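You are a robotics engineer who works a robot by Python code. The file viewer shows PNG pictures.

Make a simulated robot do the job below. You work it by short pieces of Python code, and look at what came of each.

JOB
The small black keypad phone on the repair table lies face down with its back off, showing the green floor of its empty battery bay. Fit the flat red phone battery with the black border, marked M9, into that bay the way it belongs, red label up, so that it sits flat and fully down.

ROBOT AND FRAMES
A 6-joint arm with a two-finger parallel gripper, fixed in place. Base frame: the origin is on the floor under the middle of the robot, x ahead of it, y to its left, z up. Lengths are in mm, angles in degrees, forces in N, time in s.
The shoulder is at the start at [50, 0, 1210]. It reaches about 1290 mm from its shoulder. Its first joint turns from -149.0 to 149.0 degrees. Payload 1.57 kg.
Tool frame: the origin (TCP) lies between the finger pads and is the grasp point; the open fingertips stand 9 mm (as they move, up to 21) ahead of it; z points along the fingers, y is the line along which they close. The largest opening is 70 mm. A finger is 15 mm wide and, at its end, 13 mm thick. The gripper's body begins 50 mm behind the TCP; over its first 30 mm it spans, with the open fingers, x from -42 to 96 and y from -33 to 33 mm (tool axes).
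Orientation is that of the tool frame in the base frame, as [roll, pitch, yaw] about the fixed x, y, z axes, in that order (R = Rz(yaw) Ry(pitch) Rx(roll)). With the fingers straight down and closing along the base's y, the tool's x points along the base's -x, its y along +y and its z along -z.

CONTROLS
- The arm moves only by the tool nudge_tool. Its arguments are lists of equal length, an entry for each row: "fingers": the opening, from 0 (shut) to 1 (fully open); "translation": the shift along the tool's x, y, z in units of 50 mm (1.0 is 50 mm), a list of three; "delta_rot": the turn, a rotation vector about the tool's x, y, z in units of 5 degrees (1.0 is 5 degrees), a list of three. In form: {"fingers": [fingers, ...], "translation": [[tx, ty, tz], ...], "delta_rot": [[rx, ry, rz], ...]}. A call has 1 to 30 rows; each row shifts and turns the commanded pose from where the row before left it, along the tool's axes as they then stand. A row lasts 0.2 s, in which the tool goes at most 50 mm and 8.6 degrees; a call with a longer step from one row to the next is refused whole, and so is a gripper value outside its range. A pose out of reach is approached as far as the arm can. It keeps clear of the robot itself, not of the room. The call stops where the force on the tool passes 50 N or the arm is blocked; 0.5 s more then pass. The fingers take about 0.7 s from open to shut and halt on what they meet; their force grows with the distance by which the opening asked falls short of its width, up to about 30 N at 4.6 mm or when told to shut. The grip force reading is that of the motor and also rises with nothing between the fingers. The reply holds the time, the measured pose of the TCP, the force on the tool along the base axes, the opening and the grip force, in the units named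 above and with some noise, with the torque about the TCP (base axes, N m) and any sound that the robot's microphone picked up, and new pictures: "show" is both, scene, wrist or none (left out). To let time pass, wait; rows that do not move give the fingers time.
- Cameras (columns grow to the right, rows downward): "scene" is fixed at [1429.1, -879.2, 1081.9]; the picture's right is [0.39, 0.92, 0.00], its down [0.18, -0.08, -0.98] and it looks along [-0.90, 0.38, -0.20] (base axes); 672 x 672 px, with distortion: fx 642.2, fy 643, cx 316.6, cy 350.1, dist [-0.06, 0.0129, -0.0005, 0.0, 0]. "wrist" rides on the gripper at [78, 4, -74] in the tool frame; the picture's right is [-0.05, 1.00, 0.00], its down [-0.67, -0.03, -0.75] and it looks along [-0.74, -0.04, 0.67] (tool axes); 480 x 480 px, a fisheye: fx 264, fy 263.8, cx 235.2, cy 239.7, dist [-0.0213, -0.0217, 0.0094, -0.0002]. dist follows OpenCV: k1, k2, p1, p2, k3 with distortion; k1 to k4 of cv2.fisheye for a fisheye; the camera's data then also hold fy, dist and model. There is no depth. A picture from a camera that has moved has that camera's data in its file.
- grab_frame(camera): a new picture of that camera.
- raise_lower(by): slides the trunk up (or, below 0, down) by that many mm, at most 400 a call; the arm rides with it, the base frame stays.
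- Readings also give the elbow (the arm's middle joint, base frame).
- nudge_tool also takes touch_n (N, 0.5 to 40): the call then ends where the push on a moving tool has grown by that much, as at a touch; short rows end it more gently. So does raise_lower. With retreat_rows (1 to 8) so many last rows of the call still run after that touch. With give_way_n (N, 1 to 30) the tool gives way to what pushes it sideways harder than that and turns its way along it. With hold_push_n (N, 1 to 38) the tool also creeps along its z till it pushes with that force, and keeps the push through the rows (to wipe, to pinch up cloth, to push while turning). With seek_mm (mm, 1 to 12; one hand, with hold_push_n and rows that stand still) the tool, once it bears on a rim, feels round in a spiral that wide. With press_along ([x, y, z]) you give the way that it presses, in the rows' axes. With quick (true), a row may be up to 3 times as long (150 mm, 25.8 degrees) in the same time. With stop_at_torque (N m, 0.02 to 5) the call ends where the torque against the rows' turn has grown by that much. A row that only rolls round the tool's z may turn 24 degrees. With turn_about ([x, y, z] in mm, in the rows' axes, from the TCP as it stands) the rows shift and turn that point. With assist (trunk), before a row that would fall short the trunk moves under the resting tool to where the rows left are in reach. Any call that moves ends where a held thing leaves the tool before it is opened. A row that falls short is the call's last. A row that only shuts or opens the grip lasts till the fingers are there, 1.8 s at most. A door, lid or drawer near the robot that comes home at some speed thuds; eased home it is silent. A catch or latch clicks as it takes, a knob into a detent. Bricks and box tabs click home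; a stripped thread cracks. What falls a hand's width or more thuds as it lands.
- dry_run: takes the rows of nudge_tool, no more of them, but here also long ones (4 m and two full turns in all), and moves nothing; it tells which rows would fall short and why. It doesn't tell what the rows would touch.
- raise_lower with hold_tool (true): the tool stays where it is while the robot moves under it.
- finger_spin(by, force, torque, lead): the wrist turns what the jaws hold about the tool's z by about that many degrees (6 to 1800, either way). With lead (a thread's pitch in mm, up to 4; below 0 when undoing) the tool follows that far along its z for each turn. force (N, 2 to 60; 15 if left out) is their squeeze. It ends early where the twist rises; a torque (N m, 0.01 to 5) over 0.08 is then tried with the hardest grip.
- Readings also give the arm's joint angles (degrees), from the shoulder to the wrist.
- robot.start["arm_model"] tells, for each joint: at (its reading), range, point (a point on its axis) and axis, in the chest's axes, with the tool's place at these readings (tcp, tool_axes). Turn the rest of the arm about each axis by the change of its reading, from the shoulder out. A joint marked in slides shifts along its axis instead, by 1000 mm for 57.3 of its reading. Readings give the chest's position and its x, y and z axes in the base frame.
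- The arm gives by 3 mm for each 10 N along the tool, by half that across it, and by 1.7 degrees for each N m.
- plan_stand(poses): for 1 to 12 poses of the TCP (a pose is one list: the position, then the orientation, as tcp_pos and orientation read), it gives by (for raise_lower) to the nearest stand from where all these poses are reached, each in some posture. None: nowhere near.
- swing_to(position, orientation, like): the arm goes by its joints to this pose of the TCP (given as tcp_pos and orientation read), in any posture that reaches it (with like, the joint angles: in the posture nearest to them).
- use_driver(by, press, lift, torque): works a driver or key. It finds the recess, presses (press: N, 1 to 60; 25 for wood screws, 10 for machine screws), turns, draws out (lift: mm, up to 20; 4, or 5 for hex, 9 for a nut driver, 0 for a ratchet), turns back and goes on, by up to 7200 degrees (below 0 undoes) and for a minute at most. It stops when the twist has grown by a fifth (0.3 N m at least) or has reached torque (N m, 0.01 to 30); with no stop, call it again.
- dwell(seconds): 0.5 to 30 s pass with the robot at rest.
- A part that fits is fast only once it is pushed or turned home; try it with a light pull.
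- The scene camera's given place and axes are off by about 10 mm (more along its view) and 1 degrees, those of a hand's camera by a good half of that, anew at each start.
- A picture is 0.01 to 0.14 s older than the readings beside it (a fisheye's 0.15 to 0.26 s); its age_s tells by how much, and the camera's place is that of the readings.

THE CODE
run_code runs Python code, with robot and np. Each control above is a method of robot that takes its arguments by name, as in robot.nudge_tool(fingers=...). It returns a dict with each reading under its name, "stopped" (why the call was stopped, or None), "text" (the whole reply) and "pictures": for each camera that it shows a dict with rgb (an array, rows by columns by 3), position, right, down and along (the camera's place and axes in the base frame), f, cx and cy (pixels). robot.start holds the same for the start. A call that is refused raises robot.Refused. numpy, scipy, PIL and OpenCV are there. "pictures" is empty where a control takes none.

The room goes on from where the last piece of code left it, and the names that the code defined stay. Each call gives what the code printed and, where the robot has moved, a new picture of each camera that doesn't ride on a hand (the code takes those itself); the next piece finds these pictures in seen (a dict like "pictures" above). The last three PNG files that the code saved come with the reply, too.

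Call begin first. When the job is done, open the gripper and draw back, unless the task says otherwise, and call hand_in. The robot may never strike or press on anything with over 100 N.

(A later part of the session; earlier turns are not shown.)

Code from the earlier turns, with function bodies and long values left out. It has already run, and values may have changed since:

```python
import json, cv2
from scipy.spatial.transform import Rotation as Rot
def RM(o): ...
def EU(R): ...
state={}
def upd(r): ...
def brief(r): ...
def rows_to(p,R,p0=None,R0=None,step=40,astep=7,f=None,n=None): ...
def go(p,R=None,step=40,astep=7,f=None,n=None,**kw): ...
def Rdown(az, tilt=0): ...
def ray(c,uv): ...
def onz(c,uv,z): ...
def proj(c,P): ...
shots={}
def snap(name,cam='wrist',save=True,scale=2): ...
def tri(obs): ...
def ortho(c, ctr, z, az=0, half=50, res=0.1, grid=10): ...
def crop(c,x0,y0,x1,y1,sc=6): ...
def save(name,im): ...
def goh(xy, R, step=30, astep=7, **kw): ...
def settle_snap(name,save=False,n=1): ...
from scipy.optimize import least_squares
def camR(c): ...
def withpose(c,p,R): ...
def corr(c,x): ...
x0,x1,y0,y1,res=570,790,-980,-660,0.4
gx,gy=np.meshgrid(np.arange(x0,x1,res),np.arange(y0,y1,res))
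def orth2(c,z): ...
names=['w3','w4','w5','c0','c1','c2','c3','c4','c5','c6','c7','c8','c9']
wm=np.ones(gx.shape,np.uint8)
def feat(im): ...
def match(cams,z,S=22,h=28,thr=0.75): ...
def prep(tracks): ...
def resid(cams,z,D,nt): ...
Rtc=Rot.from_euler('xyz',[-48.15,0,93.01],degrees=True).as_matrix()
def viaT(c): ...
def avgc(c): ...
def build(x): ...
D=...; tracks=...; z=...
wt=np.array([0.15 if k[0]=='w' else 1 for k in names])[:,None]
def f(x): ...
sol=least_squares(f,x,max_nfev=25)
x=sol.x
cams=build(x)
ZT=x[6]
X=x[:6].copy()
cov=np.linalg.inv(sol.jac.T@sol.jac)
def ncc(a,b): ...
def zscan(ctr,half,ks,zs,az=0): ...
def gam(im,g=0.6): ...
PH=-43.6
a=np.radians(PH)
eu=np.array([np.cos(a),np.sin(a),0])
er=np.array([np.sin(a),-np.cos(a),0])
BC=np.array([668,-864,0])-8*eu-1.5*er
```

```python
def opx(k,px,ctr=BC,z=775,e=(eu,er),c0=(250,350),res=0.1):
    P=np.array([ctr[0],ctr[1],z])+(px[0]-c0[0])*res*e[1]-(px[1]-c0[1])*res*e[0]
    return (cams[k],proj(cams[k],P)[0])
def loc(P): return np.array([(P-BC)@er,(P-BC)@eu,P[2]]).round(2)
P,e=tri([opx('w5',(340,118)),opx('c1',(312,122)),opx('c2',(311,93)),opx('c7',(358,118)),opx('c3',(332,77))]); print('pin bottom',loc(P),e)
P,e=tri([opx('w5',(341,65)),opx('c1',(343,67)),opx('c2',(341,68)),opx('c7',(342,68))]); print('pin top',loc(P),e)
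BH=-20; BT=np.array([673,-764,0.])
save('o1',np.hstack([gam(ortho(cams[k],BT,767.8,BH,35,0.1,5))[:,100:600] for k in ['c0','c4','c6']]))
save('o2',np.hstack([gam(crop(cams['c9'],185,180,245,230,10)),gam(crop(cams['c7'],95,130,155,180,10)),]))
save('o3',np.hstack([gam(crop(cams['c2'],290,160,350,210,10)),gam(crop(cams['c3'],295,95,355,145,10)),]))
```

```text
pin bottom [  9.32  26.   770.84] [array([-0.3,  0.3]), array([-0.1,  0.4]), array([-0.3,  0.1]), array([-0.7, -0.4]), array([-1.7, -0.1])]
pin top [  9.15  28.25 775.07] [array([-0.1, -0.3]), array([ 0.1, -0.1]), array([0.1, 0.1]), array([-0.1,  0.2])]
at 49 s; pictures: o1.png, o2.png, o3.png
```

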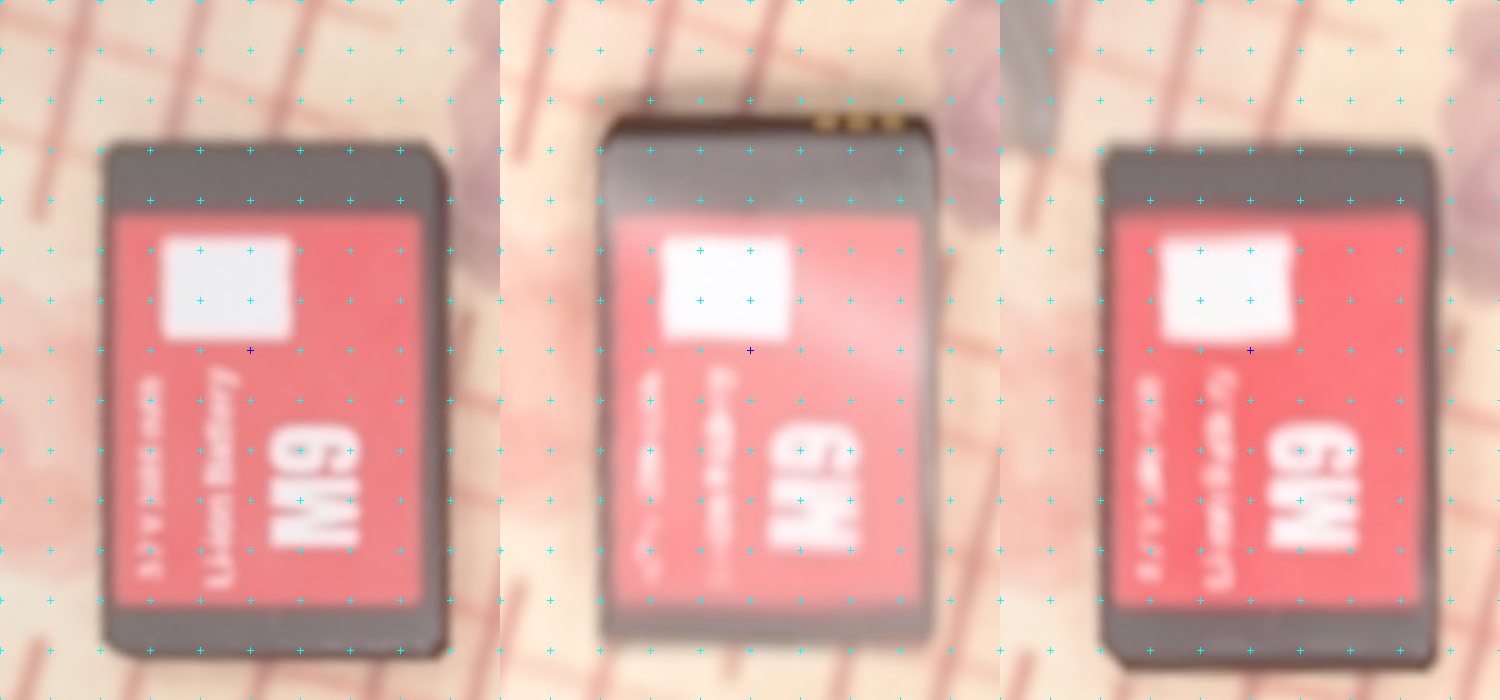

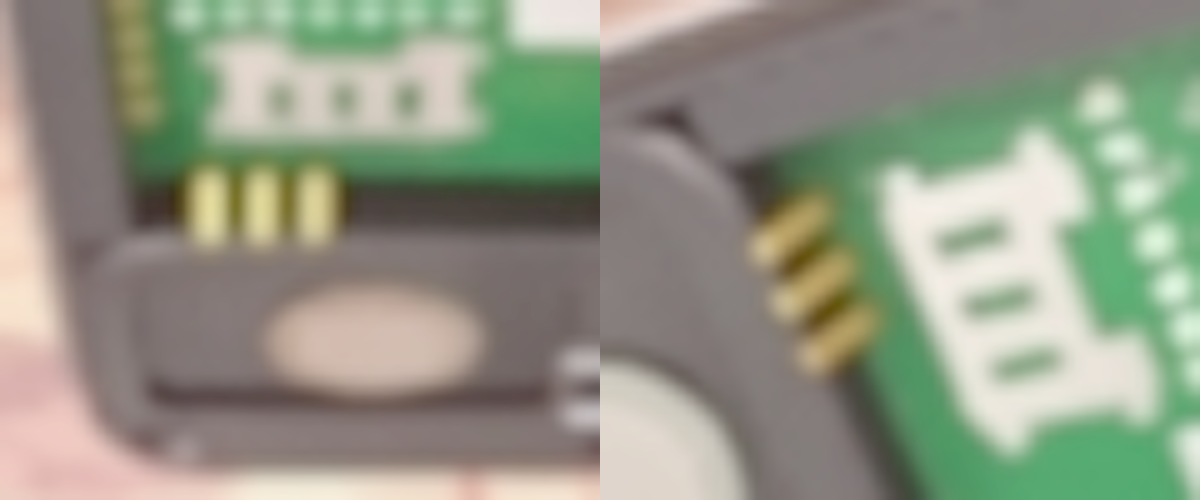

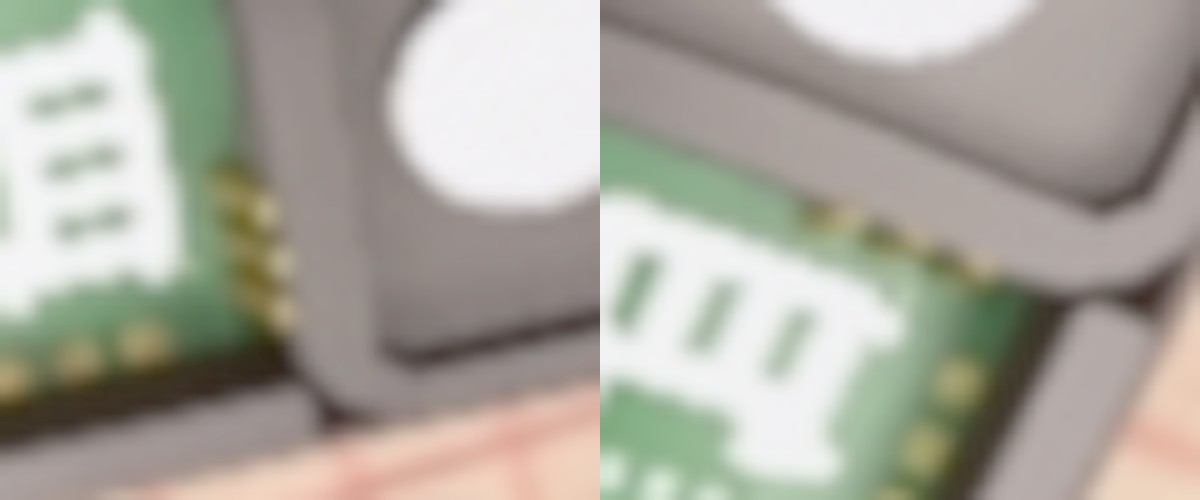

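```python
def sample(c,P):
    uv=proj(c,P.reshape(-1,3)).reshape(*P.shape[:-1],2).astype(np.float32)
    return cv2.remap(c['rgb'].astype(np.float32),uv[...,0],uv[...,1],cv2.INTER_CUBIC)
def edge(c,o,n,t,tr,w=2.0,ch=1,sign=0):
    s=np.arange(-w,w+.001,0.05); u=np.linspace(tr[0],tr[1],40)
    I=sample(c,o+s[:,None,None]*n+u[None,:,None]*t)[...,ch].mean(1)
    g=np.gradient(cv2.GaussianBlur(I[:,None],(0,0),3)[:,0]); g=np.abs(g) if sign==0 else np.maximum(g*sign,0)
    i=np.argmax(g); m=(g>0.5*g[i])&(np.abs(s-s[i])<1); return (s[m]*g[m]).sum()/g[m].sum(),I[0],I[-1]
a=np.radians(BH); bu=np.array([np.cos(a),np.sin(a),0]); br=np.array([np.sin(a),-np.cos(a),0])
B0=np.array([673,-764,767.8])
for k in ['w4','c0','c4','c6','c8','c9','c5','c2']:
    c=cams[k]; cp=c['position']-B0
    print(k,np.round([cp@br,cp@bu,cp[2]]),
      'far %.2f'%(20.8+edge(c,B0+20.8*bu,bu,br,(-10,12),3,sign=1)[0]),'near %.2f'%(-29.5+edge(c,B0-29.5*bu,bu,br,(-10,12),3,sign=-1)[0]),
      'L %.2f %.2f'%tuple(-15+edge(c,B0-15*br,br,bu,tr,2,sign=-1)[0] for tr in ((-26,-15),(5,17))),
      'R %.2f %.2f'%tuple(18.5+edge(c,B0+18.5*br,br,bu,tr,2,sign=1)[0] for tr in ((-26,-15),(5,17))))
B1=BC+np.array([0,0,775.])
for k in ['w5','c0','c1','c2','c3','c7','c8','c9']:
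    c=cams[k]; cp=c['position']-B1
    print(k,np.round([cp@er,cp@eu,cp[2]]),
      'far %.2f'%(27+edge(c,B1+27*eu,eu,er,(-14,0),4,ch=1,sign=-1)[0]),'near %.2f'%(-26.4+edge(c,B1-26.4*eu,eu,er,(-14,-7),1.5,ch=0,sign=-1)[0]),
      'L %.2f %.2f'%tuple(-17.6+edge(c,B1-17.6*er,er,eu,tr,3,sign=1)[0] for tr in ((-18,-8),(0,9))),
      'R %.2f %.2f'%tuple(17.5+edge(c,B1+17.5*er,er,eu,tr,1.2,ch=2,sign=1)[0] for tr in ((-24,-12),(12,24))))
```

```text
w4 [ -2. -73. 115.] far 20.93 near -31.88 L -15.47 -15.34 R 18.67 18.61
c0 [ 51. -53. 113.] far 21.09 near -31.14 L -15.02 -15.04 R 19.96 19.89
c4 [ 10.  79. 114.] far 23.37 near -29.80 L -15.37 -15.56 R 18.73 19.24
c6 [ 26. -83. 114.] far 20.96 near -32.07 L -15.24 -15.17 R 19.03 19.00
c8 [ 71. -28. 154.] far 21.38 near -30.33 L -15.14 -15.14 R 20.00 19.95
c9 [ 45. -89.  93.] far 20.80 near -32.30 L -15.10 -15.04 R 19.88 19.81
c5 [-51.   1. 114.] far 21.49 near -30.54 L -16.56 -16.54 R 18.52 18.53
c2 [ 27.  66. 113.] far 23.18 near -29.87 L -15.14 -15.36 R 19.21 19.24
w5 [  5. -44. 107.] far 24.88 near -26.40 L -17.04 -17.08 R 17.76 17.69
c0 [ -7. -85. 106.] far 23.61 near -25.53 L -17.63 -17.68 R 17.71 17.76
c1 [-67. -55. 106.] far 24.25 near -27.04 L -18.28 -18.31 R 17.47 17.41
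c2 [-76.  14. 106.] far 23.50 near -26.21 L -18.26 -18.35 R 17.30 17.29
c3 [-40.  55. 107.] far 25.18 near -26.04 L -18.25 -18.28 R 17.56 17.57
code18:9: RuntimeWarning: invalid value encountered in scalar divide
  i=np.argmax(g); m=(g>0.5*g[i])&(np.abs(s-s[i])<1); return (s[m]*g[m]).sum()/g[m].sum(),I[0],I[-1]
c7 [ 58. -41. 107.] far 24.88 near -26.60 L -15.01 -15.03 R nan 17.66
c8 [  2. -55. 147.] far 25.32 near -26.52 L -17.43 -17.48 R 18.11 18.16
c9 [   2. -121.   86.] far 30.44 near -27.54 L -17.00 -17.02 R 17.82 17.76
at 49 s; pictures: none, as the robot has not moved
```

```python
acc=np.zeros(gx.shape);ww=np.zeros(gx.shape)
for k in names:
    if k=='w3': continue
    im,m=orth2(cams[k],ZT); F=feat(im)
    d=np.sqrt((gx-cams[k]['position'][0])**2+(gy-cams[k]['position'][1])**2+(ZT-cams[k]['position'][2])**2)
    w_=np.clip((cv2.distanceTransform(m,cv2.DIST_L2,3)-4)/20,0,1)*(120/d)**8
    acc+=F*w_; ww+=w_
MOS=(acc/np.maximum(ww,1e-9)).astype(np.float32); MOK=((ww>0.01)&(wm>0)).astype(np.uint8)
tcam=np.array([78.5,4,-73.8])+Rtc@X[:3]; Rcam=Rtc@Rot.from_rotvec(np.radians(X[3:6])).as_matrix()
print(tcam)
def toolpose(c):
    R=camR(c)@Rcam.T; return c['position']-R@tcam,R
def locate(c,verbose=True,h=22):
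    c0=corr(avgc(c),X); cc=c0
    for it,S in enumerate((8,4,3)):
        im,m=orth2(cc,ZT); F=feat(im)
        M=cv2.erode(m&MOK,np.ones((2*h+1,2*h+1),np.uint8),borderValue=0)
        Pw=[];uv=[]
        for j in range(h+S,gx.shape[0]-h-S,14):
            for i in range(h+S,gx.shape[1]-h-S,14):
                if not M[j,i]: continue
                Rr=cv2.matchTemplate(F[j-h-S:j+h+S+1,i-h-S:i+h+S+1],MOS[j-h:j+h+1,i-h:i+h+1],cv2.TM_CCOEFF_NORMED)
                _,mx,_,(a,b)=cv2.minMaxLoc(Rr)
                if mx<0.8 or not(0<a<2*S and 0<b<2*S): continue
                da=0.5*(Rr[b,a-1]-Rr[b,a+1])/(Rr[b,a-1]-2*mx+Rr[b,a+1]); db=0.5*(Rr[b-1,a]-Rr[b+1,a])/(Rr[b-1,a]-2*mx+Rr[b+1,a])
                P=np.array([gx[j,i],gy[j,i],ZT]); Pw.append(P); uv.append(P+np.array([a+da-S,b+db-S,0])*res)
        Pw=np.array(Pw); uv=proj(cc,np.array(uv)); R0=camR(c0)
        mk=lambda e: withpose(c0,c0['position']+e[:3],Rot.from_rotvec(np.radians(e[3:])).as_matrix()@R0)
        sol=least_squares(lambda e:np.r_[((proj(mk(e),Pw)-uv)/0.3).ravel(),e[:3]/1.0,e[3:]/0.15],np.zeros(6),loss='soft_l1')
        cc=mk(sol.x)
    p,R=toolpose(cc); cc['P']=p; cc['Rt']=R
    if verbose: print('loc n=%d rms=%.2fpx'%(len(Pw),np.std(proj(cc,Pw)-uv)),'tcp',p.round(2),'eul',EU(R).round(2),'read',c['tp'].round(1))
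    return cc
def look(name,n=2,save=False):
    c=settle_snap(name,save,n); cams[name]=locate(c); return cams[name]
goh([715,-790],Rdown(-20),f=34/70)
c=look('t0',save=True); print(state['r']['opening'])
```

```text
[ 79.38434753   2.73269306 -73.06148688]
{'clock': 50.5, 'tcp_pos': [714.3, -788.4, 808.4], 'orientation': [-179.6, -0.3, 160.1], 'ft_force': [0.4, -0.9, 0.7], 'moment': [-0.02, -0.03, 0.01], 'opening': 33.7, 'grip_force': 0.0, 'stopped': None}
loc n=227 rms=0.23px tcp [ 712.9  -790.31  808.68] eul [-179.66   -0.11  159.97] read [ 714.2 -788.7  808.4]
33.7
at 51 s; pictures: scene, t0.png
```

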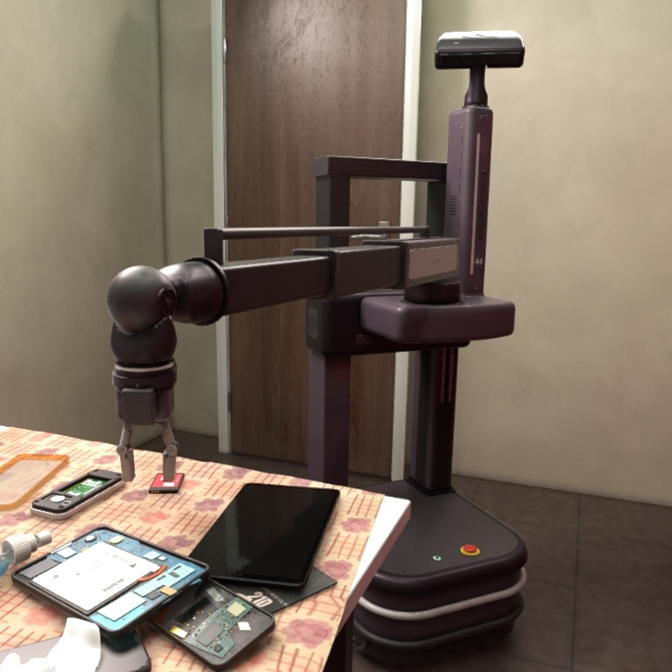

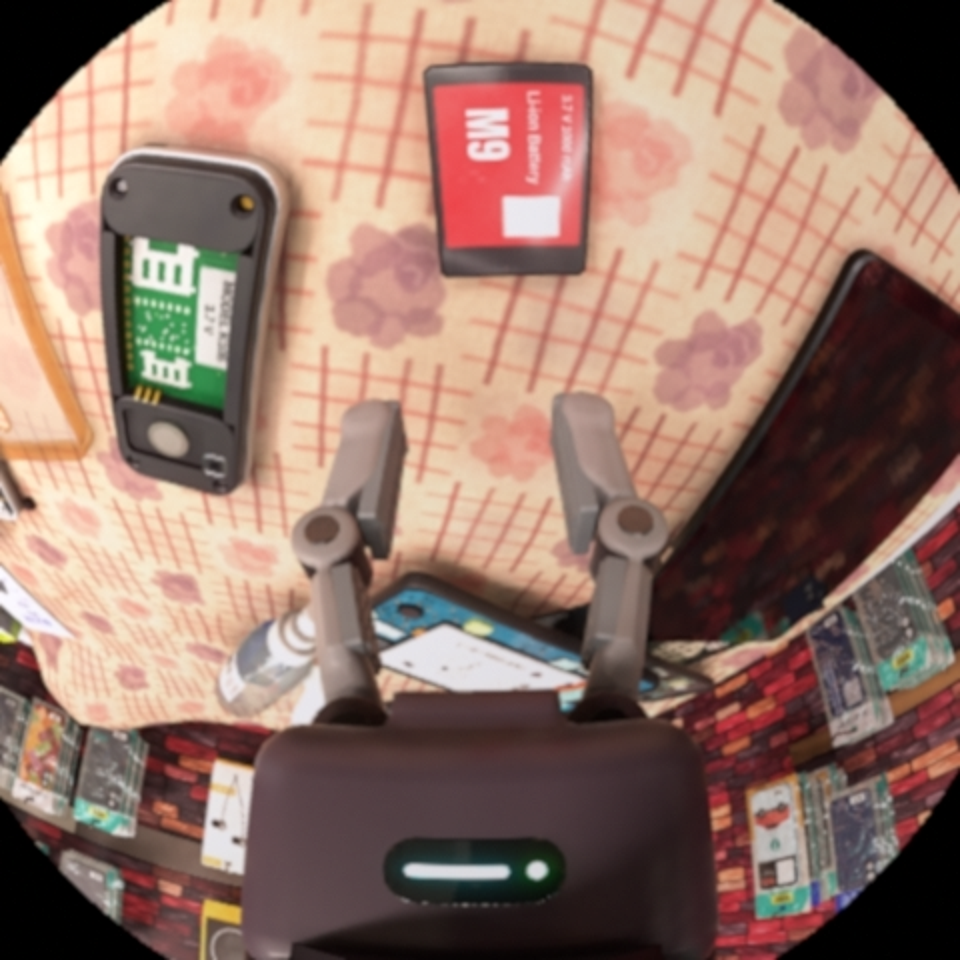

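```python
r=upd(robot.raise_lower(by=-20,touch_n=3)); brief(r)
c=look('t1')
for i in range(9):
    r=upd(robot.raise_lower(by=-1.2,touch_n=3)); 
    c=look('t2',n=1); mf=state['r']['mean force']; print(r['stopped'],r['chest position'],mf)
    if mf[2]>2 or r['stopped']: break
print(r['text'])
save('o',gam(crop(c,140,140,340,300,6),0.8))
```

```text
{'clock': 53.2, 'tcp_pos': [713.4, -791.2, 788.9], 'orientation': [-179.7, -0.1, 159.8], 'ft_force': [-0.4, 0.2, 0.4], 'moment': [0.01, -0.02, 0.01], 'opening': 33.7, 'grip_force': 0.1, 'stopped': None}
loc n=166 rms=0.23px tcp [ 712.75 -790.63  788.92] eul [-179.68   -0.19  160.  ] read [ 713.4 -791.2  789.1]
loc n=161 rms=0.23px tcp [ 712.68 -790.61  787.75] eul [-179.69   -0.16  159.98] read [ 711.9 -790.1  787.7]
None [0.4, -0.4, 973.6] [0.32, -0.2, -0.02]
loc n=161 rms=0.23px tcp [ 712.64 -790.64  786.6 ] eul [-179.69   -0.16  159.99] read [ 713.5 -790.4  787.1]
None [0.3, 1.0, 973.3] [-0.08, -0.09, 0.0]
loc n=158 rms=0.25px tcp [ 712.61 -790.67  785.47] eul [-179.68   -0.15  159.98] read [ 713.  -790.7  785.2]
None [0.1, 0.1, 971.3] [-0.03, -0.12, -0.03]
loc n=159 rms=0.25px tcp [ 712.56 -790.69  784.31] eul [-179.68   -0.13  159.97] read [ 712.7 -790.2  784.1]
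None [0.0, -0.1, 971.0] [-0.04, 0.31, -0.37]
loc n=155 rms=0.25px tcp [ 712.53 -790.73  783.19] eul [-179.68   -0.15  159.98] read [ 712.2 -788.4  783.9]
None [0.1, -0.2, 969.1] [0.17, -0.01, 0.02]
loc n=152 rms=0.26px tcp [ 712.48 -790.77  782.06] eul [-179.68   -0.17  159.99] read [ 713.8 -791.1  781.3]
None [-0.7, -0.0, 967.4] [-0.35, 0.06, 0.24]
loc n=148 rms=0.24px tcp [ 712.41 -790.78  780.92] eul [-179.68   -0.13  159.97] read [ 713.5 -790.5  781.2]
None [-0.3, -1.1, 966.8] [0.17, 0.1, 0.03]
loc n=147 rms=0.26px tcp [ 712.37 -790.79  780.59] eul [-179.74   -0.11  159.96] read [ 713.4 -790.5  780.8]
the force on the tool changed by as much as was asked; the commanded pose is now the measured one [-0.5, -0.9, 966.3] [0.73, -0.5, 2.69]
clock: 62.7
tcp_pos: [713.4, -790.5, 780.8]
orientation: [-179.7, 0.0, 159.8]
ft_force: [0.3, -0.8, 2.6]
moment: [0.04, -0.04, 0.03]
opening: 33.7
grip_force: 0.4
joint angles: [50.0, 0.0, 15.9, 15.7, -0.2, -89.9, -29.9]
elbow: [649.4, -712.1, 968.1]
trunk travel left (down, up): [-461.0, 509.0]
chest position: [-0.5, -0.9, 966.3]
chest axes: [[1.0, 0.0, 0.0002], [0.0, 1.0, -0.0001], [-0.0002, 0.0001, 1.0]]
stopped: the force on the tool changed by as much as was asked; the commanded pose is now the measured one
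at 63 s; pictures: scene, o.png
```

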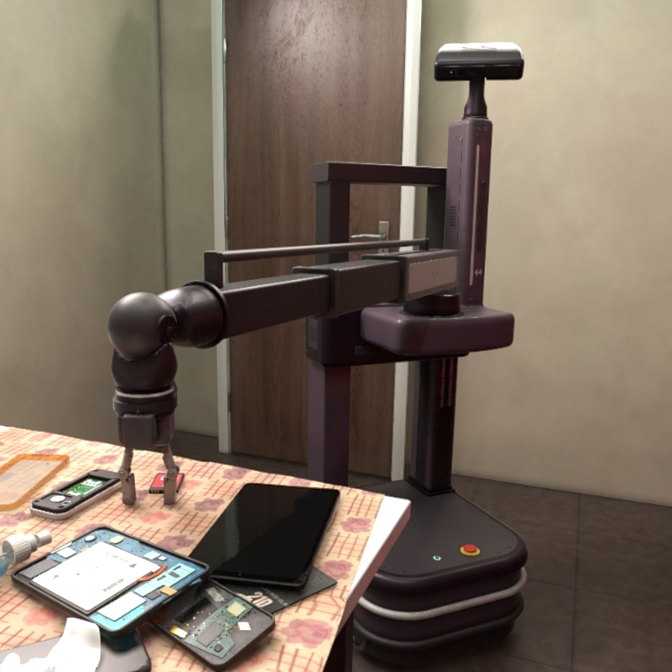

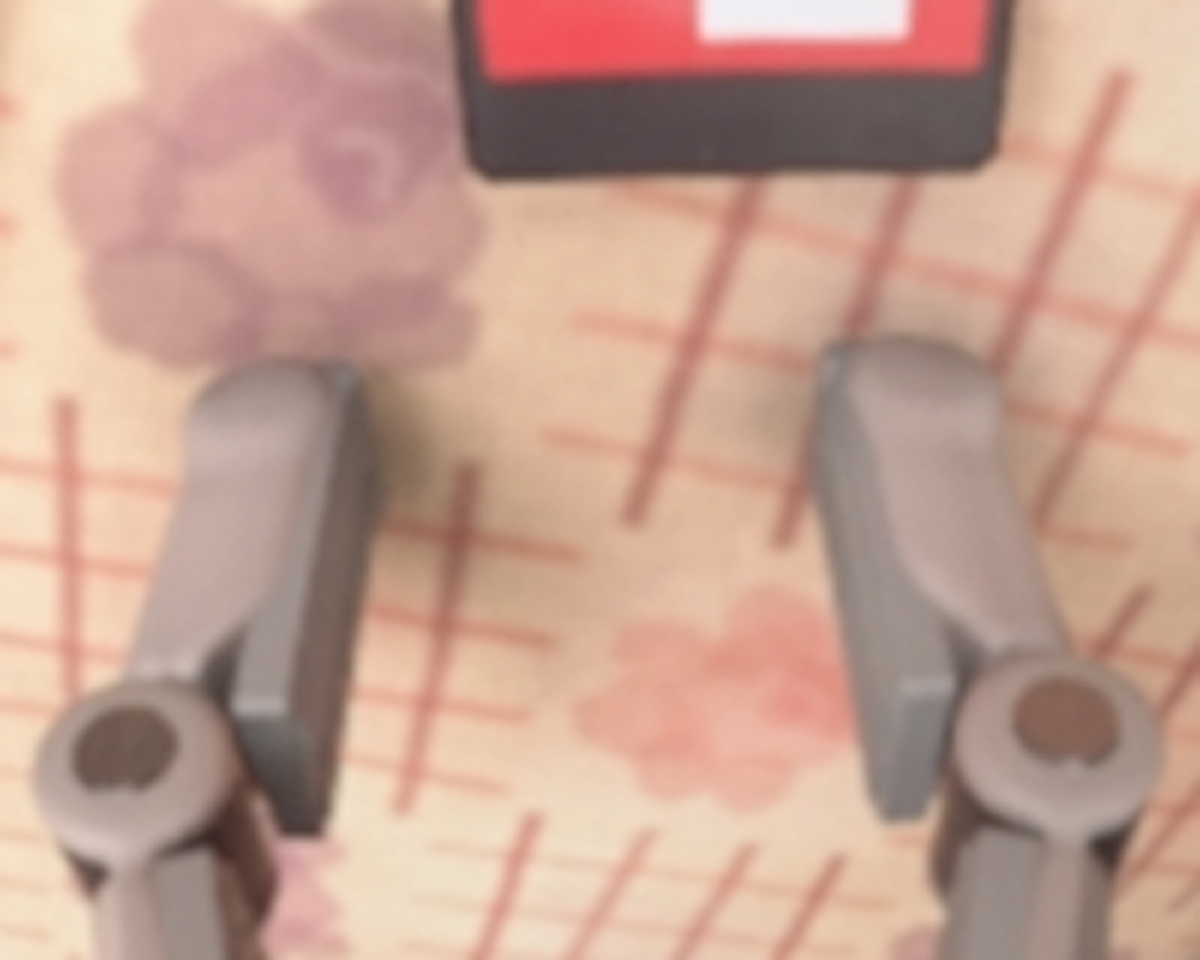

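```python
c=cams['t2']
for uv in ([199.6,201.0],[277.3,198.0],[203.3,219.5],[275.3,216.5]):
    P=onz(c,uv,ZT)[0]; print((c['Rt'].T@(P-c['P'])).round(2))
def fine(c,xy,R,**kw):
    # relative level move from the pose located in picture c
    state['p']=c['P'].copy(); state['R']=c['Rt'].copy()
    return goh(xy,R,**kw)
BatC=B0+1.72*br-4.45*bu; print(BatC)
r=upd(robot.raise_lower(by=14)); brief(r)
c=look('g0')
fine(c,BatC[:2],Rdown(BH),f=46/70,step=15)
c=look('g1',save=True)
print('err along,right',((c['P']-BatC)@bu).round(2),((c['P']-BatC)@br).round(2))
```

```text
[  5.85 -17.24  18.19]
[ 6.08 17.41 18.04]
[ -5.58 -17.09  18.17]
[-5.1  17.1  18.02]
[ 668.23009319 -764.09428167  767.8       ]
{'clock': 63.9, 'tcp_pos': [712.7, -790.3, 795.0], 'orientation': [-179.7, -0.1, 159.8], 'ft_force': [-0.1, 0.0, 0.3], 'moment': [-0.02, 0.01, 0.01], 'opening': 33.7, 'grip_force': 0.1, 'stopped': None}
loc n=182 rms=0.22px tcp [ 712.32 -790.85  794.66] eul [-179.68   -0.13  159.97] read [ 713.  -790.4  795.1]
{'clock': 66.1, 'tcp_pos': [669.9, -764.1, 795.6], 'orientation': [179.9, 0.1, 160.0], 'ft_force': [0.5, 0.2, -0.2], 'moment': [-0.01, -0.05, -0.02], 'opening': 45.6, 'grip_force': 0.0, 'stopped': None}
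loc n=182 rms=0.17px tcp [ 670.54 -764.45  794.67] eul [179.82  -0.03 159.95] read [ 670.2 -764.4  795.5]
err along,right 2.29 -0.45
at 67 s; pictures: scene, g1.png
```

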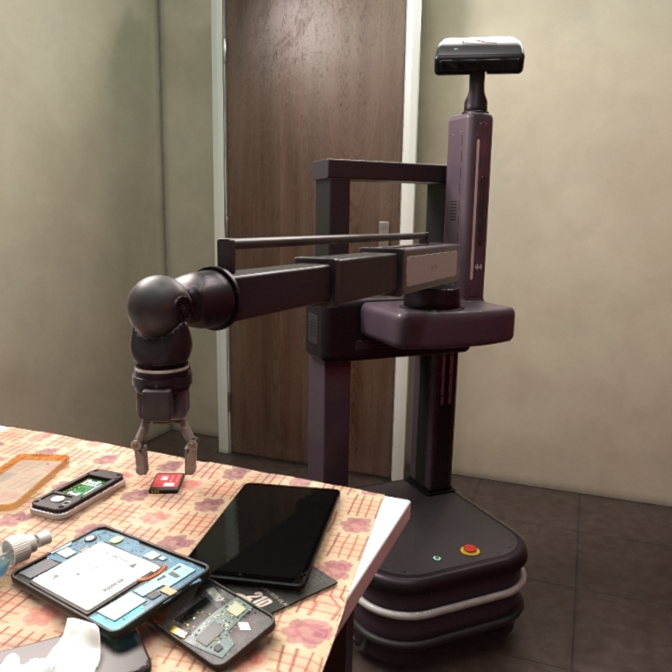

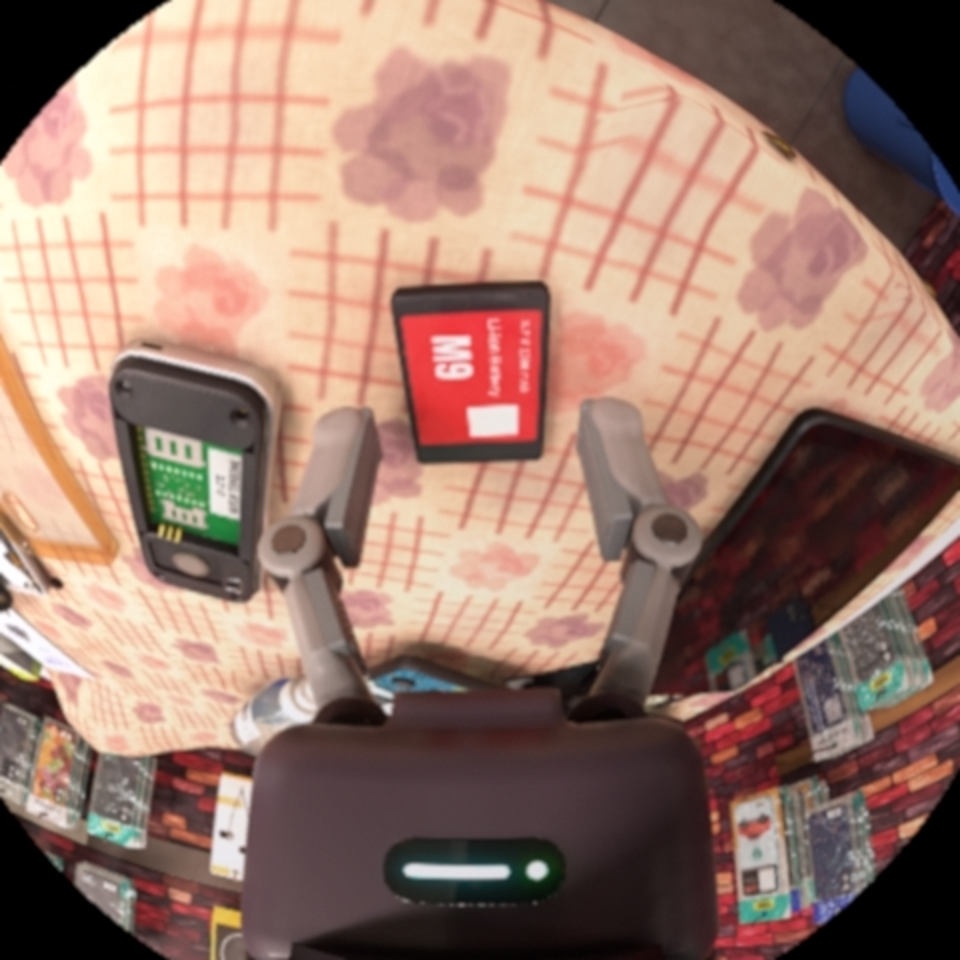

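```python
def rep(c): print('err along,right',((c['P']-BatC)@bu).round(2),((c['P']-BatC)@br).round(2))
fine(c,BatC[:2],Rdown(BH),n=2); c=look('g2'); rep(c)
r=upd(robot.raise_lower(by=-(c['P'][2]-785),touch_n=3)); brief(r)
c=look('g3',save=True); rep(c)
```

```text
{'clock': 67.7, 'tcp_pos': [666.8, -762.2, 795.7], 'orientation': [-179.7, 0.0, 159.8], 'ft_force': [-0.4, 0.2, -0.1], 'moment': [0.03, -0.01, 0.01], 'opening': 45.6, 'grip_force': 0.1, 'stopped': None}
loc n=174 rms=0.17px tcp [ 667.35 -764.14  794.67] eul [-179.68   -0.05  159.94] read [ 667.  -762.2  795.6]
err along,right -0.81 0.34
{'clock': 69.9, 'tcp_pos': [666.9, -762.5, 784.4], 'orientation': [-179.7, 0.0, 159.9], 'ft_force': [0.2, 0.0, 0.9], 'moment': [0.02, 0.0, 0.05], 'opening': 45.6, 'grip_force': 0.1, 'stopped': None}
loc n=121 rms=0.16px tcp [ 667.18 -764.22  784.56] eul [-179.67   -0.04  159.95] read [ 666.9 -762.5  784.6]
err along,right -0.94 0.48
at 71 s; pictures: scene, g3.png
```

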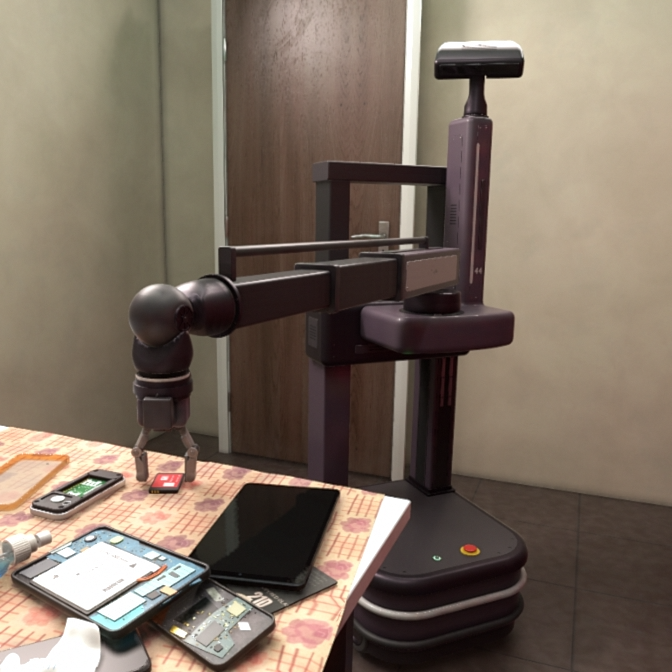

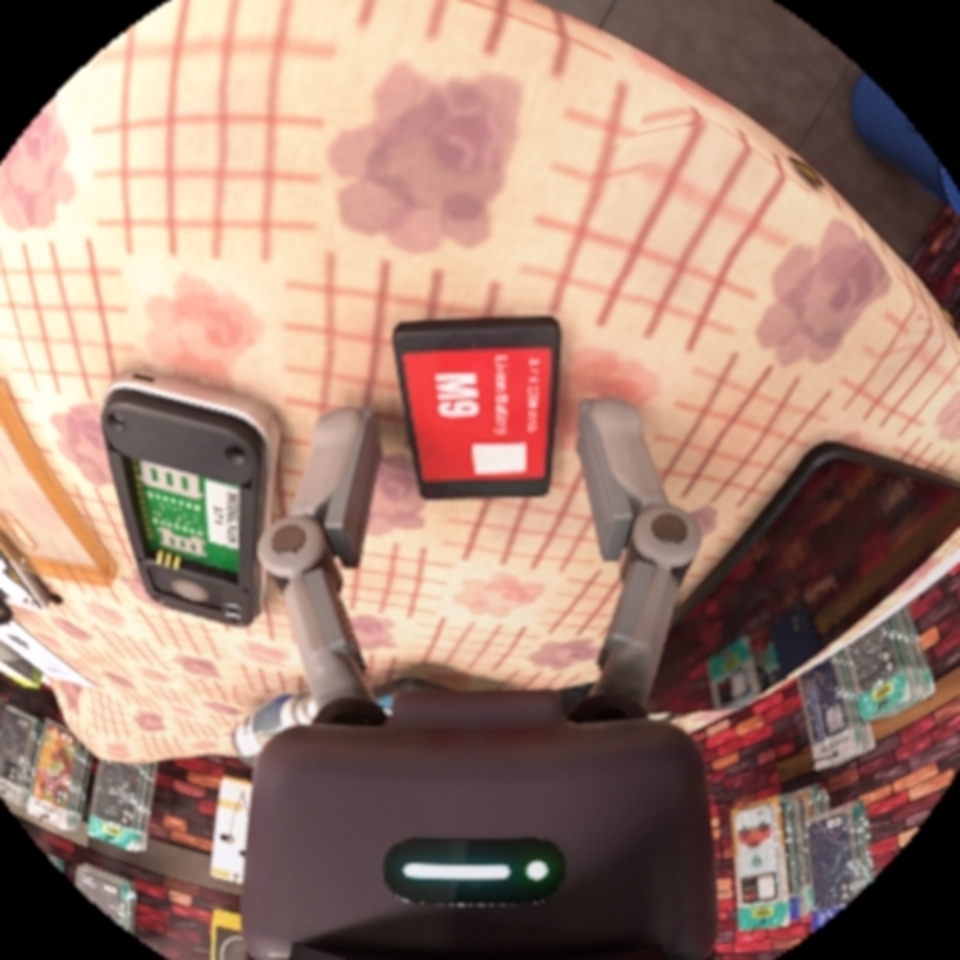

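```python
r=upd(robot.raise_lower(by=-(c['P'][2]-783.0))); c=look('g4'); rep(c)
def fing(ops):
    r=upd(robot.nudge_tool(fingers=[o/70 for o in ops],translation=[[0,0,0]]*len(ops),delta_rot=[[0,0,0]]*len(ops))); state['f']=ops[-1]/70; brief(r); return r
if abs(c['P'][2]-783)<0.4:
    fing([41,37,33.5,30.5,30.5,30.5])
    c=look('g5'); rep(c); print(state['r']['text'])
    save('o',gam(crop(c,160,140,320,280,6),0.8))
```

```text
loc n=116 rms=0.17px tcp [ 667.25 -763.84  782.86] eul [-179.67   -0.05  159.94] read [ 666.5 -763.4  781.7]
err along,right -1.01 0.1
{'clock': 74.7, 'tcp_pos': [667.8, -762.0, 782.1], 'orientation': [-179.7, 0.1, 159.9], 'ft_force': [-0.3, 0.3, 2.2], 'moment': [0.01, 0.01, -0.04], 'opening': 35.0, 'grip_force': 25.8, 'stopped': None}
loc n=106 rms=0.18px tcp [ 667.95 -764.33  782.96] eul [-179.69   -0.02  159.96] read [ 667.8 -762.   782.1]
err along,right -0.18 0.32
clock: 75.8
tcp_pos: [667.8, -762.0, 782.1]
orientation: [-179.7, 0.1, 159.9]
ft_force: [0.4, -0.2, 1.2]
mean force: [0.22, -0.13, 1.52]
moment: [-0.01, 0.01, 0.0]
opening: 35.0
grip_force: 25.7
joint angles: [51.0, 0.0, 14.5, 14.3, -0.3, -89.8, -30.9]
elbow: [603.1, -688.2, 968.5]
trunk travel left (down, up): [-464.0, 506.0]
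chest position: [-0.7, -0.1, 969.2]
chest axes: [[1.0, 0.0, 0.0001], [0.0, 1.0, 0.0], [-0.0001, 0.0, 1.0]]
at 76 s; pictures: scene, o.png
```

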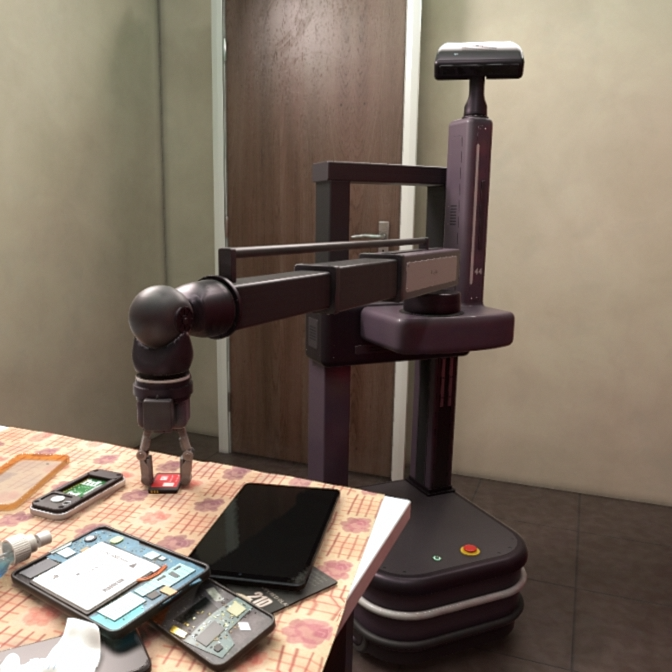

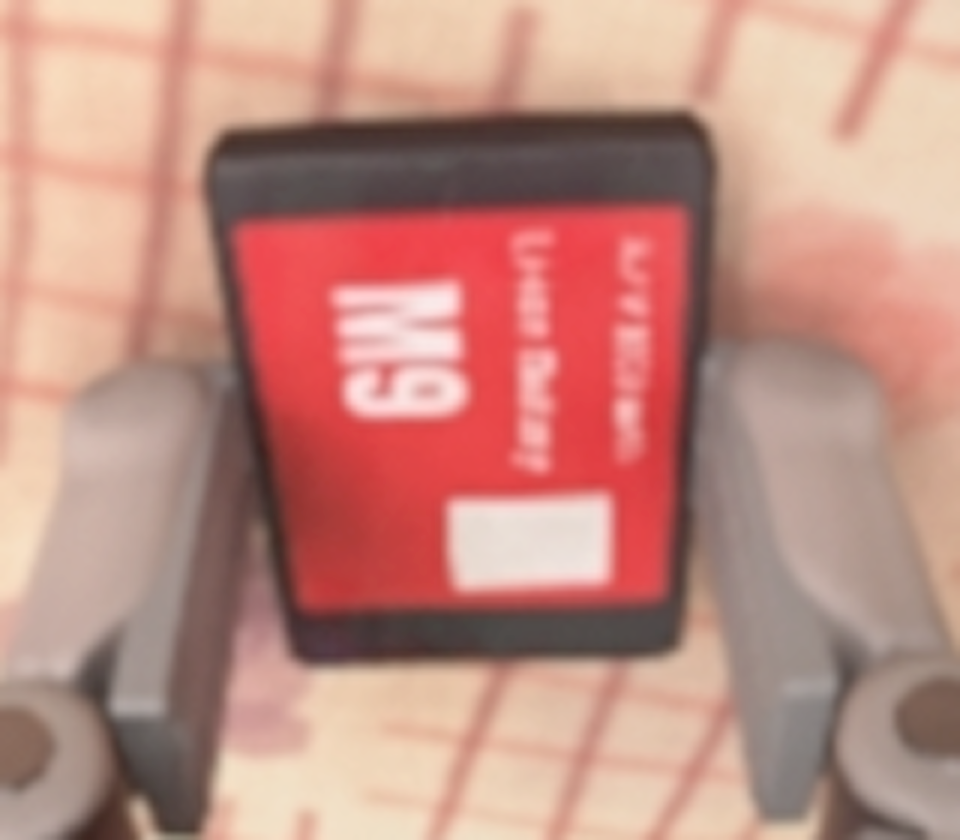

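```python
r=upd(robot.raise_lower(by=4)); brief(r)
c=look('h0')
r=upd(robot.raise_lower(by=16)); brief(r)
c=look('h1',n=3)
save('o',np.hstack([gam(crop(cams[k],180,140,300,270,6),0.8) for k in ('g5','h1')]))
sc=snap('s1','scene',save=False); save('o2',crop(sc,110,430,230,510,8))
```

```text
{'clock': 76.3, 'tcp_pos': [668.1, -762.8, 787.8], 'orientation': [-179.7, 0.1, 159.9], 'ft_force': [-0.4, -0.5, -0.1], 'moment': [0.0, -0.02, 0.0], 'opening': 35.0, 'grip_force': 25.4, 'stopped': None}
loc n=120 rms=0.18px tcp [ 667.86 -764.35  786.74] eul [-179.69   -0.05  159.94] read [ 668.2 -762.8  787.4]
{'clock': 78.1, 'tcp_pos': [667.3, -763.6, 803.1], 'orientation': [-179.7, 0.1, 159.9], 'ft_force': [0.3, 0.2, -1.0], 'moment': [-0.03, -0.02, -0.04], 'opening': 35.0, 'grip_force': 25.3, 'stopped': None}
loc n=156 rms=0.17px tcp [ 667.82 -764.46  802.5 ] eul [-179.7    -0.02  159.96] read [ 667.4 -763.6  802.6]
at 80 s; pictures: scene, o.png, o2.png
```

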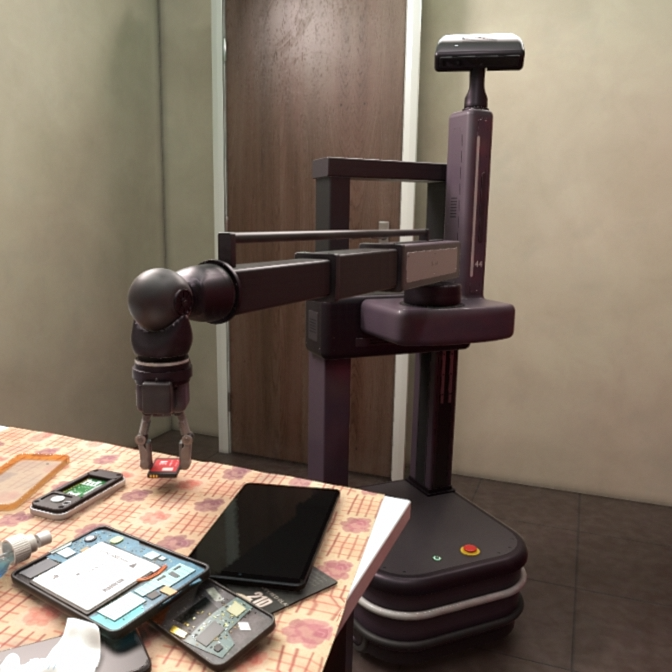

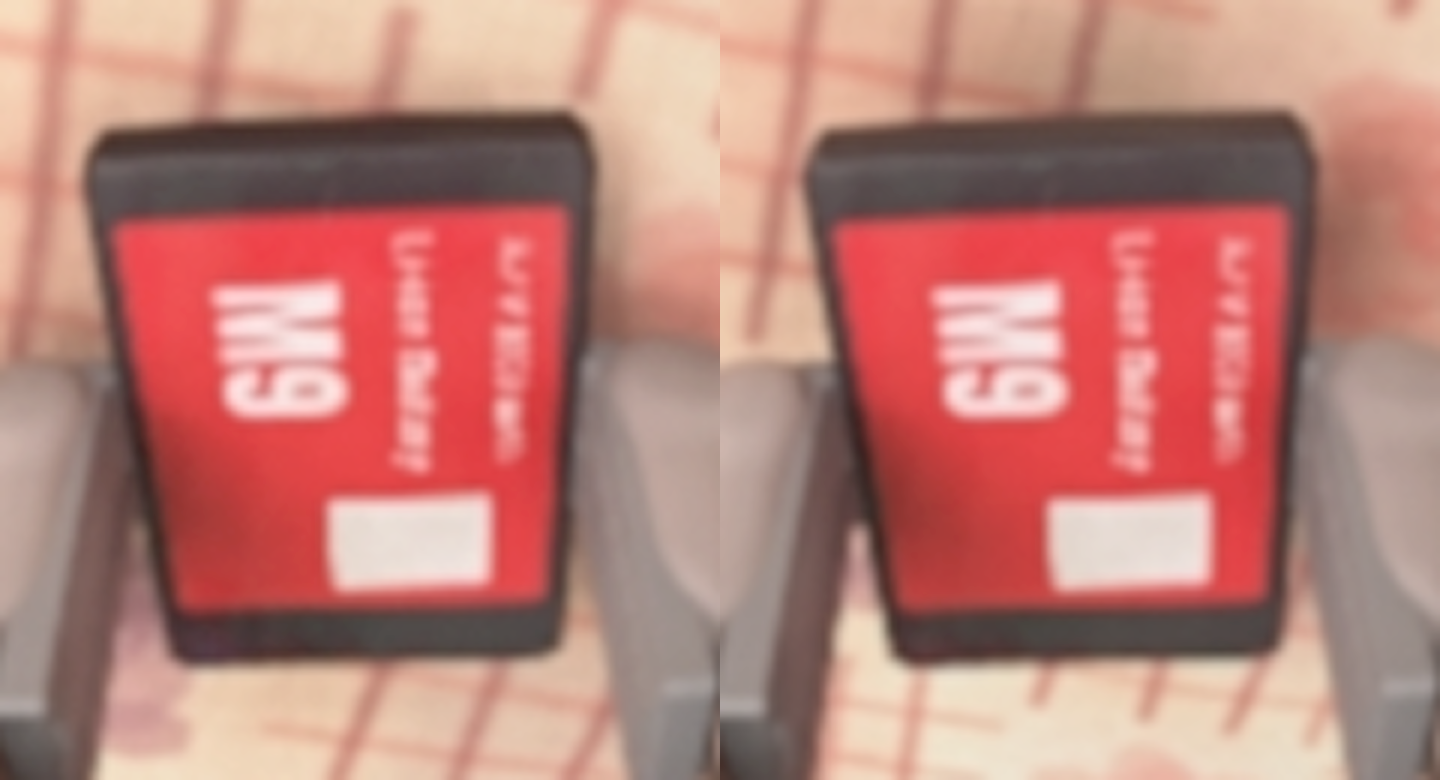

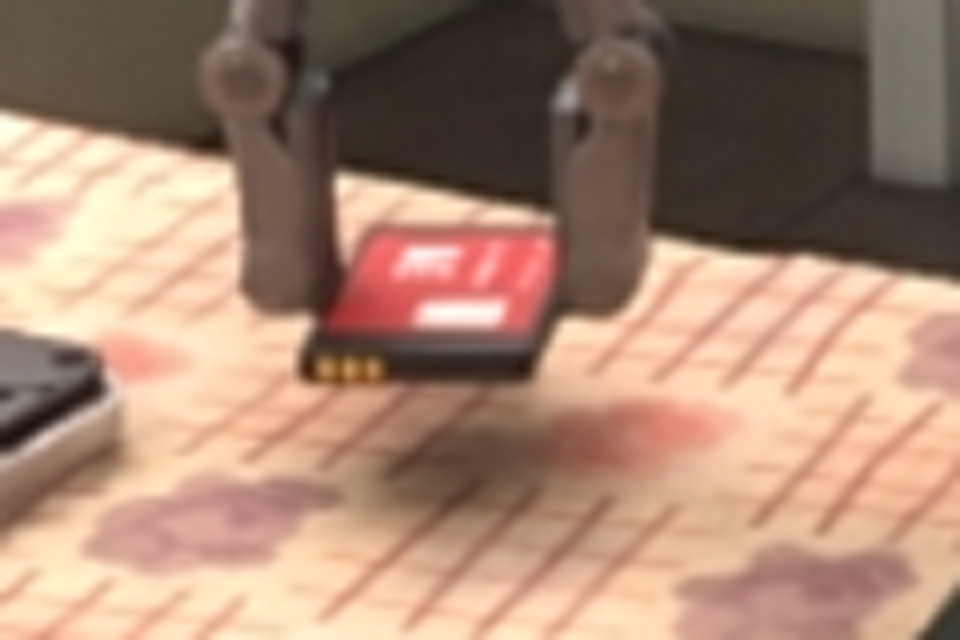

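```python
Z=np.array([0,0,1.])
RB0=np.stack([bu,-br,Z],1)   # battery frame: x toward the pads, y left, z up; origin at the top face centre
lx,ly=np.meshgrid(np.arange(-22.5,20.6,0.3),np.arange(-16.2,16.21,0.3))
LP=np.stack([lx,ly,0*lx],-1)
def nrm(I):
    g=I[...,0]*0.6+I[...,1]*0.4; g=np.sqrt(np.maximum(g,1)); g=cv2.GaussianBlur(g,(0,0),1.0)-cv2.GaussianBlur(g,(0,0),10); return g/g.std()
TB=np.mean([nrm(sample(cams[k],BatC+LP@RB0.T)) for k in ('c0','c6','t0','g1','g3','c8')],0)
def sampf(c,P):
    from scipy.ndimage import map_coordinates
    uv=proj(c,P.reshape(-1,3)); im=c['rgb'].astype(np.float32)
    return np.stack([map_coordinates(im[...,i],[uv[:,1],uv[:,0]],order=1) for i in range(2)],-1).reshape(*P.shape[:-1],2).astype(np.float32)
def batpose(cs,p0,R0,free=(0,1,2,3,4,5)):
    cs=cs if isinstance(cs,list) else [cs]; free=list(free)
    def mk(v):
        e=np.zeros(6); e[free]=v-10; return p0+R0@e[:3],R0@Rot.from_rotvec(np.radians(e[3:])).as_matrix()
    def f(v):
        p,R=mk(v); return np.concatenate([(nrm(sampf(c,p+LP@R.T))-TB).ravel() for c in cs])
    s=least_squares(f,np.full(len(free),10.),diff_step=3e-3,loss='soft_l1',f_scale=0.3)
    return (*mk(s.x),np.std(s.fun))
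for k in ('g3','g4','g5'):
    p,R,e=batpose(cams[k],BatC,RB0); print(k,(RB0.T@(p-BatC)).round(2),EU(R).round(2),round(e,2))
c=cams['g5']; pbt=c['Rt'].T@(p-c['P']); Rbt=c['Rt'].T@R
c=cams['h1']; p,R,e=batpose(c,c['P']+c['Rt']@pbt,c['Rt']@Rbt); print(p.round(2),EU(R).round(2),e)
print(pbt.round(2),(c['Rt'].T@(p-c['P'])).round(2))
# bay heading from printed rows on its floor and from its walls
for k in ['w5','c0','c3','c7','c8','c1']:
    c=cams[k]
    print(k,[round(-26.4+edge(c,B1-26.4*eu,eu,er,tr,1.5,ch=0,sign=-1)[0],2) for tr in ((-14,-7),)],
     [round(17.5+edge(c,B1+17.5*er,er,eu,tr,1.2,ch=2,sign=1)[0],2) for tr in ((-24,-16),(-14,-6),(6,14),(16,24))])
```

```text
g3 [ 0.27 -0.06 -0.32] [  0.08  -0.27 -19.94] 0.11
g4 [ 0.24 -0.03 -0.28] [  0.09  -0.21 -19.93] 0.12
g5 [ 0.21 -0.6  -0.34] [ -0.08  -0.23 -20.04] 0.16
[ 668.14 -764.87  786.92] [ -0.04  -0.26 -19.98] 0.17495067
[-0.4  -0.19 15.5 ] [-0.45 -0.19 15.57]
w5 [np.float64(-26.4)] [np.float64(17.75), np.float64(17.77), np.float64(17.67), np.float64(17.69)]
c0 [np.float64(-25.53)] [np.float64(17.69), np.float64(17.76), np.float64(17.81), np.float64(17.69)]
c3 [np.float64(-26.04)] [np.float64(17.54), np.float64(17.55), np.float64(17.54), np.float64(17.58)]
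c7 [np.float64(-26.6)] [np.float64(18.57), np.float64(17.9), np.float64(17.73), np.float64(17.65)]
c8 [np.float64(-26.52)] [np.float64(18.11), np.float64(18.15), np.float64(18.31), np.float64(18.11)]
c1 [np.float64(-27.04)] [np.float64(17.45), np.float64(17.47), np.float64(17.42), np.float64(17.4)]
at 80 s; pictures: none, as the robot has not moved
```

```python
c=cams['h1']; pbt=c['Rt'].T@(p-c['P']); Rbt=c['Rt'].T@R
RP=np.stack([eu,-er,Z],1)
tgt=dict(lat=-0.2,al=0.1)
def tooltarget():
    Rt=Rdown(PH); pb=BC+tgt['lat']*er+tgt['al']*eu
    return (pb-Rt@pbt)[:2],Rt
def repb(c,held=True):
    p,R,e=batpose(c,c['P']+c['Rt']@pbt,c['Rt']@Rbt)
    print('battery lat,along,ztop',loc(p),'rpy in bay',EU(RP.T@R).round(2),'fit %.2f'%e,'in hand',(c['Rt'].T@(p-c['P'])).round(2),'F',state['r'].get('mean force'))
    c['bp']=p;c['bR']=R
xy,Rt=tooltarget()
fine(c,xy,Rt,step=12,astep=3)
c=look('p0',n=3,save=True); repb(c)
save('o',gam(ortho(c,BC,775,PH,50,0.1,5)))
```

```text
{'clock': 81.7, 'tcp_pos': [663.0, -854.2, 803.6], 'orientation': [180.0, 0.1, 136.3], 'ft_force': [0.6, -0.2, 0.0], 'moment': [-0.02, 0.0, 0.01], 'opening': 35.0, 'grip_force': 25.8, 'stopped': None}
loc n=180 rms=0.13px tcp [ 662.97 -854.17  802.59] eul [-179.98    0.16  136.45] read [ 662.9 -854.3  803.6]
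battery lat,along,ztop [ -1.93  -1.96 787.03] rpy in bay [ 0.12 -0.41  0.02] fit 0.18 in hand [-0.42 -0.21 15.56] F [-0.37, -0.04, -0.07]
at 83 s; pictures: scene, p0.png, o.png
```

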